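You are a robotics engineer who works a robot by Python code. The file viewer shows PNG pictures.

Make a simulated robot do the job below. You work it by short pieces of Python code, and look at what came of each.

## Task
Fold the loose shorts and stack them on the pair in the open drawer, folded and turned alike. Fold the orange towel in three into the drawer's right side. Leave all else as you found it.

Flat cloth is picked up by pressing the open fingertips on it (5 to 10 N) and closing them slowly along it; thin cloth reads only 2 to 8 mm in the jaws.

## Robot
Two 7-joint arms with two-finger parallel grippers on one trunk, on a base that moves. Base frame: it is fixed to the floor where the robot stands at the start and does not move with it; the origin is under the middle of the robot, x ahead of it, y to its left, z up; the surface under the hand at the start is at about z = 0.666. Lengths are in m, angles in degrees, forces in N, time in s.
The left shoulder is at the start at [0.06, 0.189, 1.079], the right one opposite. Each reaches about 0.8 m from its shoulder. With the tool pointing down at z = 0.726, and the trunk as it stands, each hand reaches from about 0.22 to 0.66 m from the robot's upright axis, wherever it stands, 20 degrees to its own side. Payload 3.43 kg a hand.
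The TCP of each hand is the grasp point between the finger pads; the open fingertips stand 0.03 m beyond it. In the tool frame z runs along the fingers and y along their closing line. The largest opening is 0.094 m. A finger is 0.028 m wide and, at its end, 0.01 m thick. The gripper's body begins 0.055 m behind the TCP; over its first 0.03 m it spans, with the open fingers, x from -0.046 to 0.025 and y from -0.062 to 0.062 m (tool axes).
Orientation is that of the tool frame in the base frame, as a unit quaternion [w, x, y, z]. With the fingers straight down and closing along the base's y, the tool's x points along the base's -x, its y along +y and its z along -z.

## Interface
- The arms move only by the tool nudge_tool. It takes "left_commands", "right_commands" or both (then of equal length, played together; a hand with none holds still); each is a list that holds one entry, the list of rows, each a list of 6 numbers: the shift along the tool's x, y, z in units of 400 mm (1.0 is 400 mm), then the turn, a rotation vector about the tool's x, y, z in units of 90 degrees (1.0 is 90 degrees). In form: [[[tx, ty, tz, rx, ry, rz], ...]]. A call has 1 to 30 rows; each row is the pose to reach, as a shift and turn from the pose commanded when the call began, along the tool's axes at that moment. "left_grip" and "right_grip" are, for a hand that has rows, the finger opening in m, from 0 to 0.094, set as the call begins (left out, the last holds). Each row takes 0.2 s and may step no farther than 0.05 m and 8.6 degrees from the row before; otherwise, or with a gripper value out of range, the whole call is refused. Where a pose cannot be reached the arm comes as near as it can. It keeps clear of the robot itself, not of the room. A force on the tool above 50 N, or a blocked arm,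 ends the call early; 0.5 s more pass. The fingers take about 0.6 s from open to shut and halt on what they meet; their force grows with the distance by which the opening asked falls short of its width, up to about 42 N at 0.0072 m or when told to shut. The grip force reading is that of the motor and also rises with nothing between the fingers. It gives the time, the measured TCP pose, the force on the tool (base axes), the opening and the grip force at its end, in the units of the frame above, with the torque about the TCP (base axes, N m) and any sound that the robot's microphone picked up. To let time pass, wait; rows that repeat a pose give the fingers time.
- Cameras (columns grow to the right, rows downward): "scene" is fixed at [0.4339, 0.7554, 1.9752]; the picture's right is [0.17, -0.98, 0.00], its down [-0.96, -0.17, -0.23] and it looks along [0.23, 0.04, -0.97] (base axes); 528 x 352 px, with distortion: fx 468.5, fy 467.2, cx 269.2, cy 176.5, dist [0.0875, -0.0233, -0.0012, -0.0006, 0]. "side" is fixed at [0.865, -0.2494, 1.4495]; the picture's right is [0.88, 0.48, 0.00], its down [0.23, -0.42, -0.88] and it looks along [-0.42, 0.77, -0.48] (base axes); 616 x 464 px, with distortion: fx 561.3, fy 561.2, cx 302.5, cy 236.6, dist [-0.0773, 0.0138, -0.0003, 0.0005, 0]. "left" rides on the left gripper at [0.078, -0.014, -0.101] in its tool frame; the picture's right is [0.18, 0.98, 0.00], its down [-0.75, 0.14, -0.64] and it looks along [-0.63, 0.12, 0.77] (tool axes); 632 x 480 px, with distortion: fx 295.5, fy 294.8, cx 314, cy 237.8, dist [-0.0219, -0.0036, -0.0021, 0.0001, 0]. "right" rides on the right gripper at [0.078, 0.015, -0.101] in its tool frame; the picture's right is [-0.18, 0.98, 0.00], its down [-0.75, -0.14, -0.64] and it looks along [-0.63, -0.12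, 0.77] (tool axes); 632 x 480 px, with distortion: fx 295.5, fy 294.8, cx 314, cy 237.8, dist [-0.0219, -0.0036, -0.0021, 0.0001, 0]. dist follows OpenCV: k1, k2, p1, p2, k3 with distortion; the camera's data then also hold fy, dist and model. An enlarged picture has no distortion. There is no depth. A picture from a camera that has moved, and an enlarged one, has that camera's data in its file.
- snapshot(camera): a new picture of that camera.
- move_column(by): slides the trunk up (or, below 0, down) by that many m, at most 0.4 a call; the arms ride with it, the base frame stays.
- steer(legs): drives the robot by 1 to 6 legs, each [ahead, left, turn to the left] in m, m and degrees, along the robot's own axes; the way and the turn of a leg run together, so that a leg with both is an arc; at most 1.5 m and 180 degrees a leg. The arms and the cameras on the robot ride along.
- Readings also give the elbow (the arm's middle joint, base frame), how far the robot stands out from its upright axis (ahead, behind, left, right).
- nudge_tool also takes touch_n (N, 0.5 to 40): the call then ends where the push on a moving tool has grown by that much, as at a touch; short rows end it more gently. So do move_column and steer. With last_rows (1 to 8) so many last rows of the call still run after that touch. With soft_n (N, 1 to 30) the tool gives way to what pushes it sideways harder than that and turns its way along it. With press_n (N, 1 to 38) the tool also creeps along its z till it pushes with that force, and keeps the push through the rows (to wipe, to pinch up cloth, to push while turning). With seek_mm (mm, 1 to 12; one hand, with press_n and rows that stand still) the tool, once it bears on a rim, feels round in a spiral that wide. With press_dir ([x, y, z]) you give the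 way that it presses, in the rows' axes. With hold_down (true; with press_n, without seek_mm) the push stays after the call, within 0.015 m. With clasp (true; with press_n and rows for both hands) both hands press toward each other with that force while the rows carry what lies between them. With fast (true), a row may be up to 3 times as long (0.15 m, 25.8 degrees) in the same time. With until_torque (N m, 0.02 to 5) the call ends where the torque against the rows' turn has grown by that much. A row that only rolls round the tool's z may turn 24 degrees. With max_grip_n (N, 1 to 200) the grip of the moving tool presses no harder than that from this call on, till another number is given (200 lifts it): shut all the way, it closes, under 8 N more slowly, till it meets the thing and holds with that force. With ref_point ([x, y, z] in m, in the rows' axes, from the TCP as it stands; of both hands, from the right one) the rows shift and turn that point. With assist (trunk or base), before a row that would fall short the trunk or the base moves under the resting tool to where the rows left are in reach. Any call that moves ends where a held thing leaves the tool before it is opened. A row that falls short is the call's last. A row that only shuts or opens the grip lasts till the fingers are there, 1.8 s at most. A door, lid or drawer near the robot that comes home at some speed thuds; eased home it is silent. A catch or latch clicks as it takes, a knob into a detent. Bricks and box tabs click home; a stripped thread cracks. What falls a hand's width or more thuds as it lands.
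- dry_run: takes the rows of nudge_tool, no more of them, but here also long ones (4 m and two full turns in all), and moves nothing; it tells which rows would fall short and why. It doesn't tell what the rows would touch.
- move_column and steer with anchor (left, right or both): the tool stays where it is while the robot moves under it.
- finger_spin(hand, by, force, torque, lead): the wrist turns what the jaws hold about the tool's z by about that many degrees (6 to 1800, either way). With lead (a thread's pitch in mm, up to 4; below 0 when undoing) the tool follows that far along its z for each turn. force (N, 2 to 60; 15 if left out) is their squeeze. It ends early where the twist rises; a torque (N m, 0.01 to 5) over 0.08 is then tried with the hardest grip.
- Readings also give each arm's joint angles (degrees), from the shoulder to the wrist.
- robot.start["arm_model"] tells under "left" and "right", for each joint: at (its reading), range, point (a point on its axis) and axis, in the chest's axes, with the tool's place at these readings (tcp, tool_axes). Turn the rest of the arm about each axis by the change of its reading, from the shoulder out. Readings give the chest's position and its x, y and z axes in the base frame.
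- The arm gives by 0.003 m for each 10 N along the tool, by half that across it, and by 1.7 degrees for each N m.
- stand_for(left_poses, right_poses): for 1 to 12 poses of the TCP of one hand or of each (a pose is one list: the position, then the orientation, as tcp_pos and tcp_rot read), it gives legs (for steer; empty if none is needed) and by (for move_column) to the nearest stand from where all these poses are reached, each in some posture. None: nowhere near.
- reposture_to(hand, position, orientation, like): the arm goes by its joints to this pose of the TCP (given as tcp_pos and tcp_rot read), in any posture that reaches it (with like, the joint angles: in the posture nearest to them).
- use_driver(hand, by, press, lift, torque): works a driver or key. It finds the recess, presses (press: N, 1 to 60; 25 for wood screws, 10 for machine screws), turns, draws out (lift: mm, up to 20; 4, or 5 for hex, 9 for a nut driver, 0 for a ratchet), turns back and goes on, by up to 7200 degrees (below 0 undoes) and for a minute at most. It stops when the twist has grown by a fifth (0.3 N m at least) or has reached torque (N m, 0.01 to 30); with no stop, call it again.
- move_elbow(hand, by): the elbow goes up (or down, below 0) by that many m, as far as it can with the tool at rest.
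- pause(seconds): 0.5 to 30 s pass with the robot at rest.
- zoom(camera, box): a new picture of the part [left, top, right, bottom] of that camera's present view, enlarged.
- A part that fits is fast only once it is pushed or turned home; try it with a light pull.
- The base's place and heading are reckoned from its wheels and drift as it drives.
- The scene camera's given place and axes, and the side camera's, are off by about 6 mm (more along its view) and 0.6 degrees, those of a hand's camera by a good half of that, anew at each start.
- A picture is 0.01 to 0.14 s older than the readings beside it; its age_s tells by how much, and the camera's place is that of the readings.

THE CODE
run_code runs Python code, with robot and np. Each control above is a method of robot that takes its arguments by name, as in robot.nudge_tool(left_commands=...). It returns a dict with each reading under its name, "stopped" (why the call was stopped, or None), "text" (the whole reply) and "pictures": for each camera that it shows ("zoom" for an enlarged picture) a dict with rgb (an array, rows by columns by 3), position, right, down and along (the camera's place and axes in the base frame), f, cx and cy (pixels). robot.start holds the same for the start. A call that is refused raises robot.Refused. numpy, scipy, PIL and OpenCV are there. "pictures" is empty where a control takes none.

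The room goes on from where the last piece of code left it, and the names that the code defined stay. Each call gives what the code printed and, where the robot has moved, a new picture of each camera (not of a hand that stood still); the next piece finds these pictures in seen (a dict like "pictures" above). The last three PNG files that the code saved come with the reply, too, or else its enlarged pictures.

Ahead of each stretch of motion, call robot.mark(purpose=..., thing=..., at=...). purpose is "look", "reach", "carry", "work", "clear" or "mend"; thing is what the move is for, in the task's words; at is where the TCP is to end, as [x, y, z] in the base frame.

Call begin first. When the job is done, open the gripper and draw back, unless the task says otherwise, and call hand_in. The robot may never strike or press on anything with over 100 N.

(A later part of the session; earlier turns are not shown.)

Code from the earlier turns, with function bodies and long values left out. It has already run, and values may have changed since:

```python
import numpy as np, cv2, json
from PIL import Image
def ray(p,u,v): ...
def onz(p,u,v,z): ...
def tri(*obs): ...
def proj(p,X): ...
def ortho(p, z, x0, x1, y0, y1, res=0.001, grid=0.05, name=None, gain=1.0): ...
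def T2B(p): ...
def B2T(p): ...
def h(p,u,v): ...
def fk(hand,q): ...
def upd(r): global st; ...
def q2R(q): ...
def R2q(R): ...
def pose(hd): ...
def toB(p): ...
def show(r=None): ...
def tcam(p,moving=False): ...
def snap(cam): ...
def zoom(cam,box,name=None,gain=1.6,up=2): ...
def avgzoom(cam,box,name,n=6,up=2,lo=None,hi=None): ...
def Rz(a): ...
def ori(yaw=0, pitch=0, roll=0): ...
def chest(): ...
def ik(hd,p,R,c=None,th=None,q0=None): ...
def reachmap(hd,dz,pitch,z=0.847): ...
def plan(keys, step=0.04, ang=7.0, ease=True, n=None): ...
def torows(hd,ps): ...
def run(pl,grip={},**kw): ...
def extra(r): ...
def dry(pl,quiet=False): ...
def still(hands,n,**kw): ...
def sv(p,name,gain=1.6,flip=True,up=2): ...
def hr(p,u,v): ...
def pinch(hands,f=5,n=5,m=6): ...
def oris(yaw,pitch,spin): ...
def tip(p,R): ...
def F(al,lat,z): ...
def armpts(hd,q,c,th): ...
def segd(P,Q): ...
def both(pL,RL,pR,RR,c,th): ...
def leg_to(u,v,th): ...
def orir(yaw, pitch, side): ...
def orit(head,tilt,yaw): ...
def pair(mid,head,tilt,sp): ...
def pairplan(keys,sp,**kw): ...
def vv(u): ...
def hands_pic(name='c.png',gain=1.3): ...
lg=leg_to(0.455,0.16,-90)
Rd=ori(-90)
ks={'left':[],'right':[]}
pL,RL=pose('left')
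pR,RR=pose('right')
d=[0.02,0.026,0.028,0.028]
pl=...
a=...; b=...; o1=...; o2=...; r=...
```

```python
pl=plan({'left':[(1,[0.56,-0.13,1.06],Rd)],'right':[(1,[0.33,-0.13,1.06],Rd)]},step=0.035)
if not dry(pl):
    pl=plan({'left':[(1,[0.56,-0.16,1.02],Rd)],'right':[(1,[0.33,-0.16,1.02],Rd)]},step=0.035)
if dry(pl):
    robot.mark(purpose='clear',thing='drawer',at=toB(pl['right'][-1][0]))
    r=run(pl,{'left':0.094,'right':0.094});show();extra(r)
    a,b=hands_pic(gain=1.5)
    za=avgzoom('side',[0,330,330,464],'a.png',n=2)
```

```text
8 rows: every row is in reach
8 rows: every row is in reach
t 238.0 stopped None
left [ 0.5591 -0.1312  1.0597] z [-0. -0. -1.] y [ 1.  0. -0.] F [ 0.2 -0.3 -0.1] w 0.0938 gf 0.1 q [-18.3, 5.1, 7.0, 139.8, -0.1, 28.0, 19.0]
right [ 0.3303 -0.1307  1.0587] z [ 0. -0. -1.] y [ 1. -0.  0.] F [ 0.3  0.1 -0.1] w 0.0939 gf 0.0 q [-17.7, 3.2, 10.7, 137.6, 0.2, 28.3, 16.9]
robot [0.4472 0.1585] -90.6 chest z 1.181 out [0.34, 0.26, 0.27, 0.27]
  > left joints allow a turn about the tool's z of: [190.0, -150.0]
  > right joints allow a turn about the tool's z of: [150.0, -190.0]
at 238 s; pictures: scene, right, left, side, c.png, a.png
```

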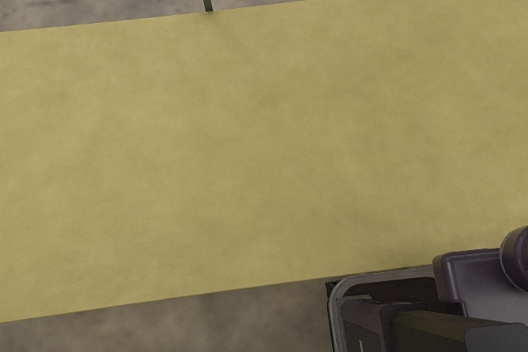

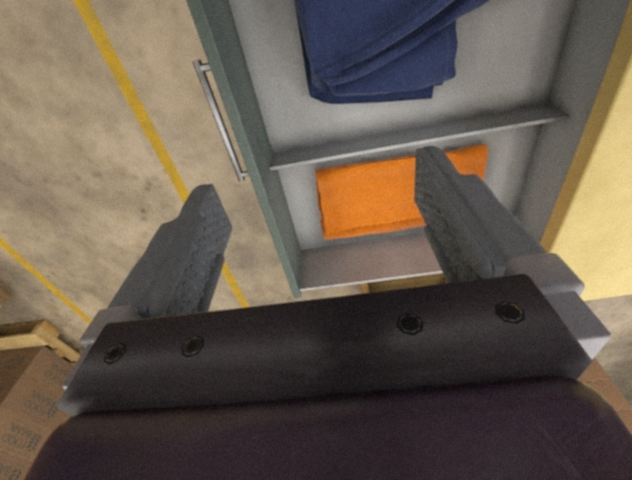

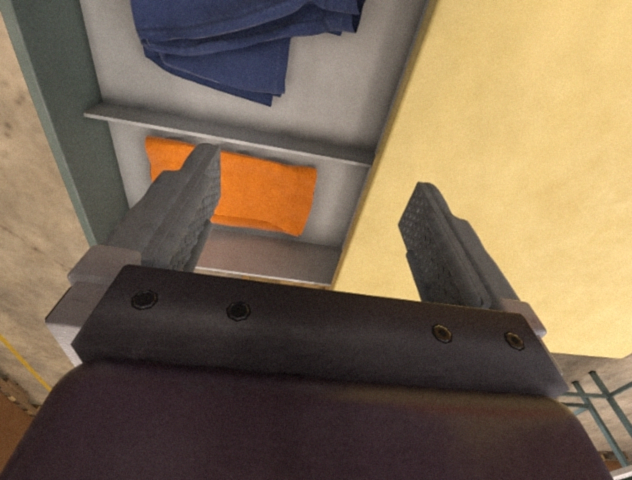

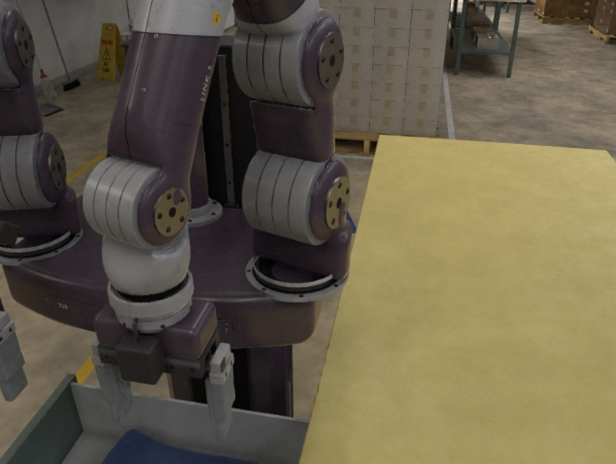

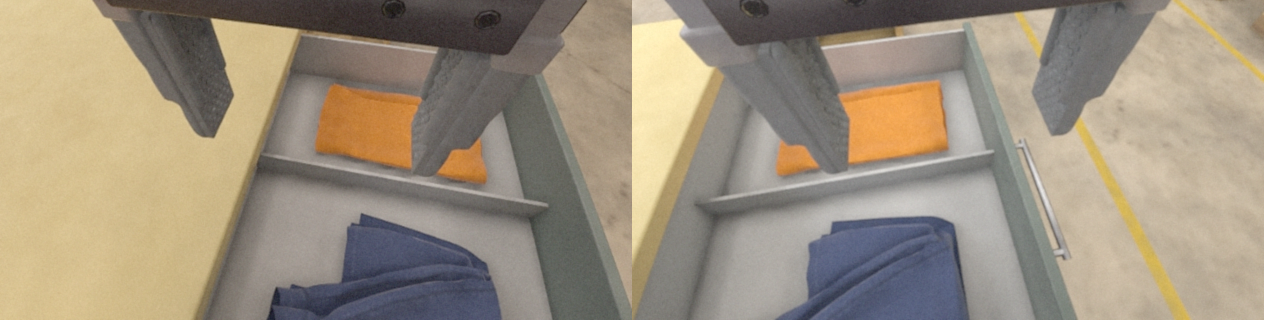

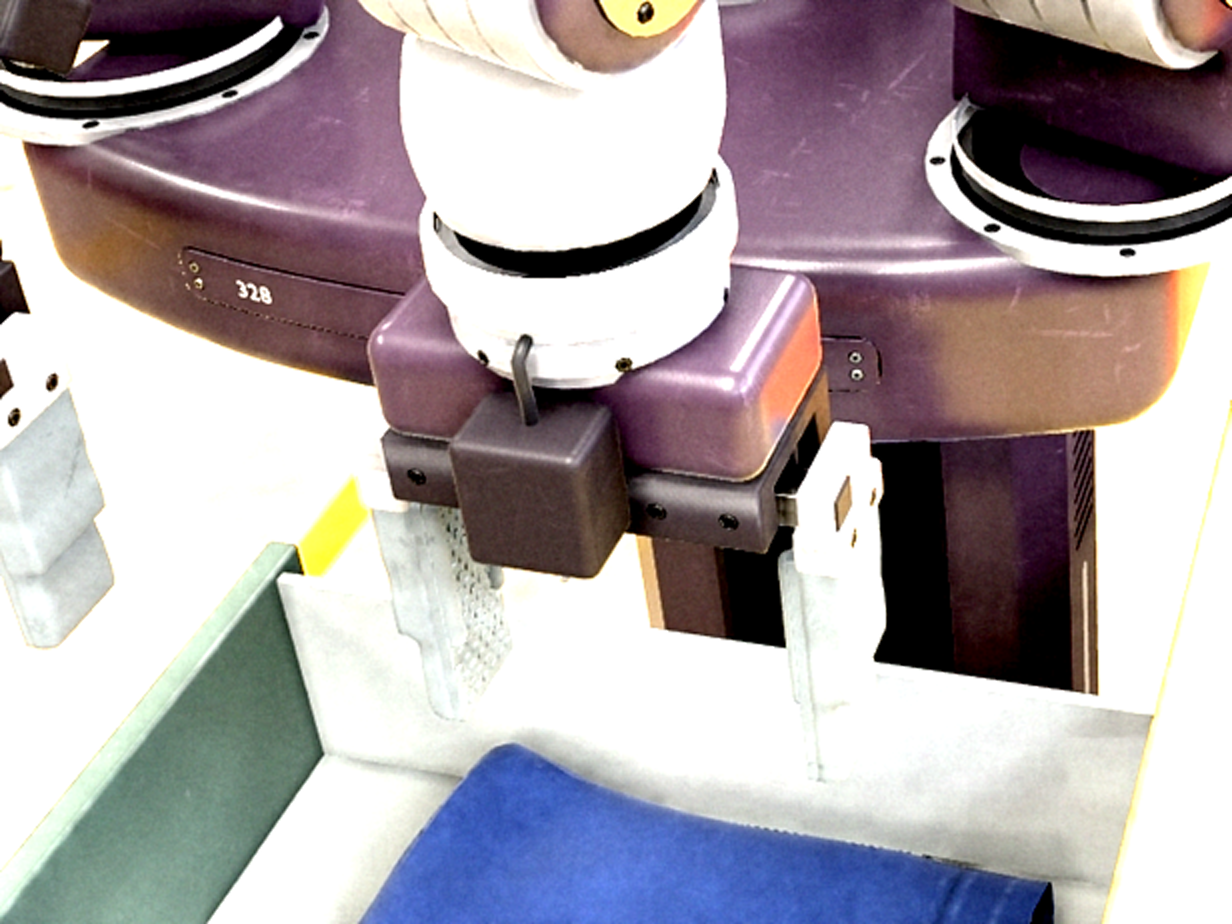

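Request:
hand_in()

```text
Handed in.
```

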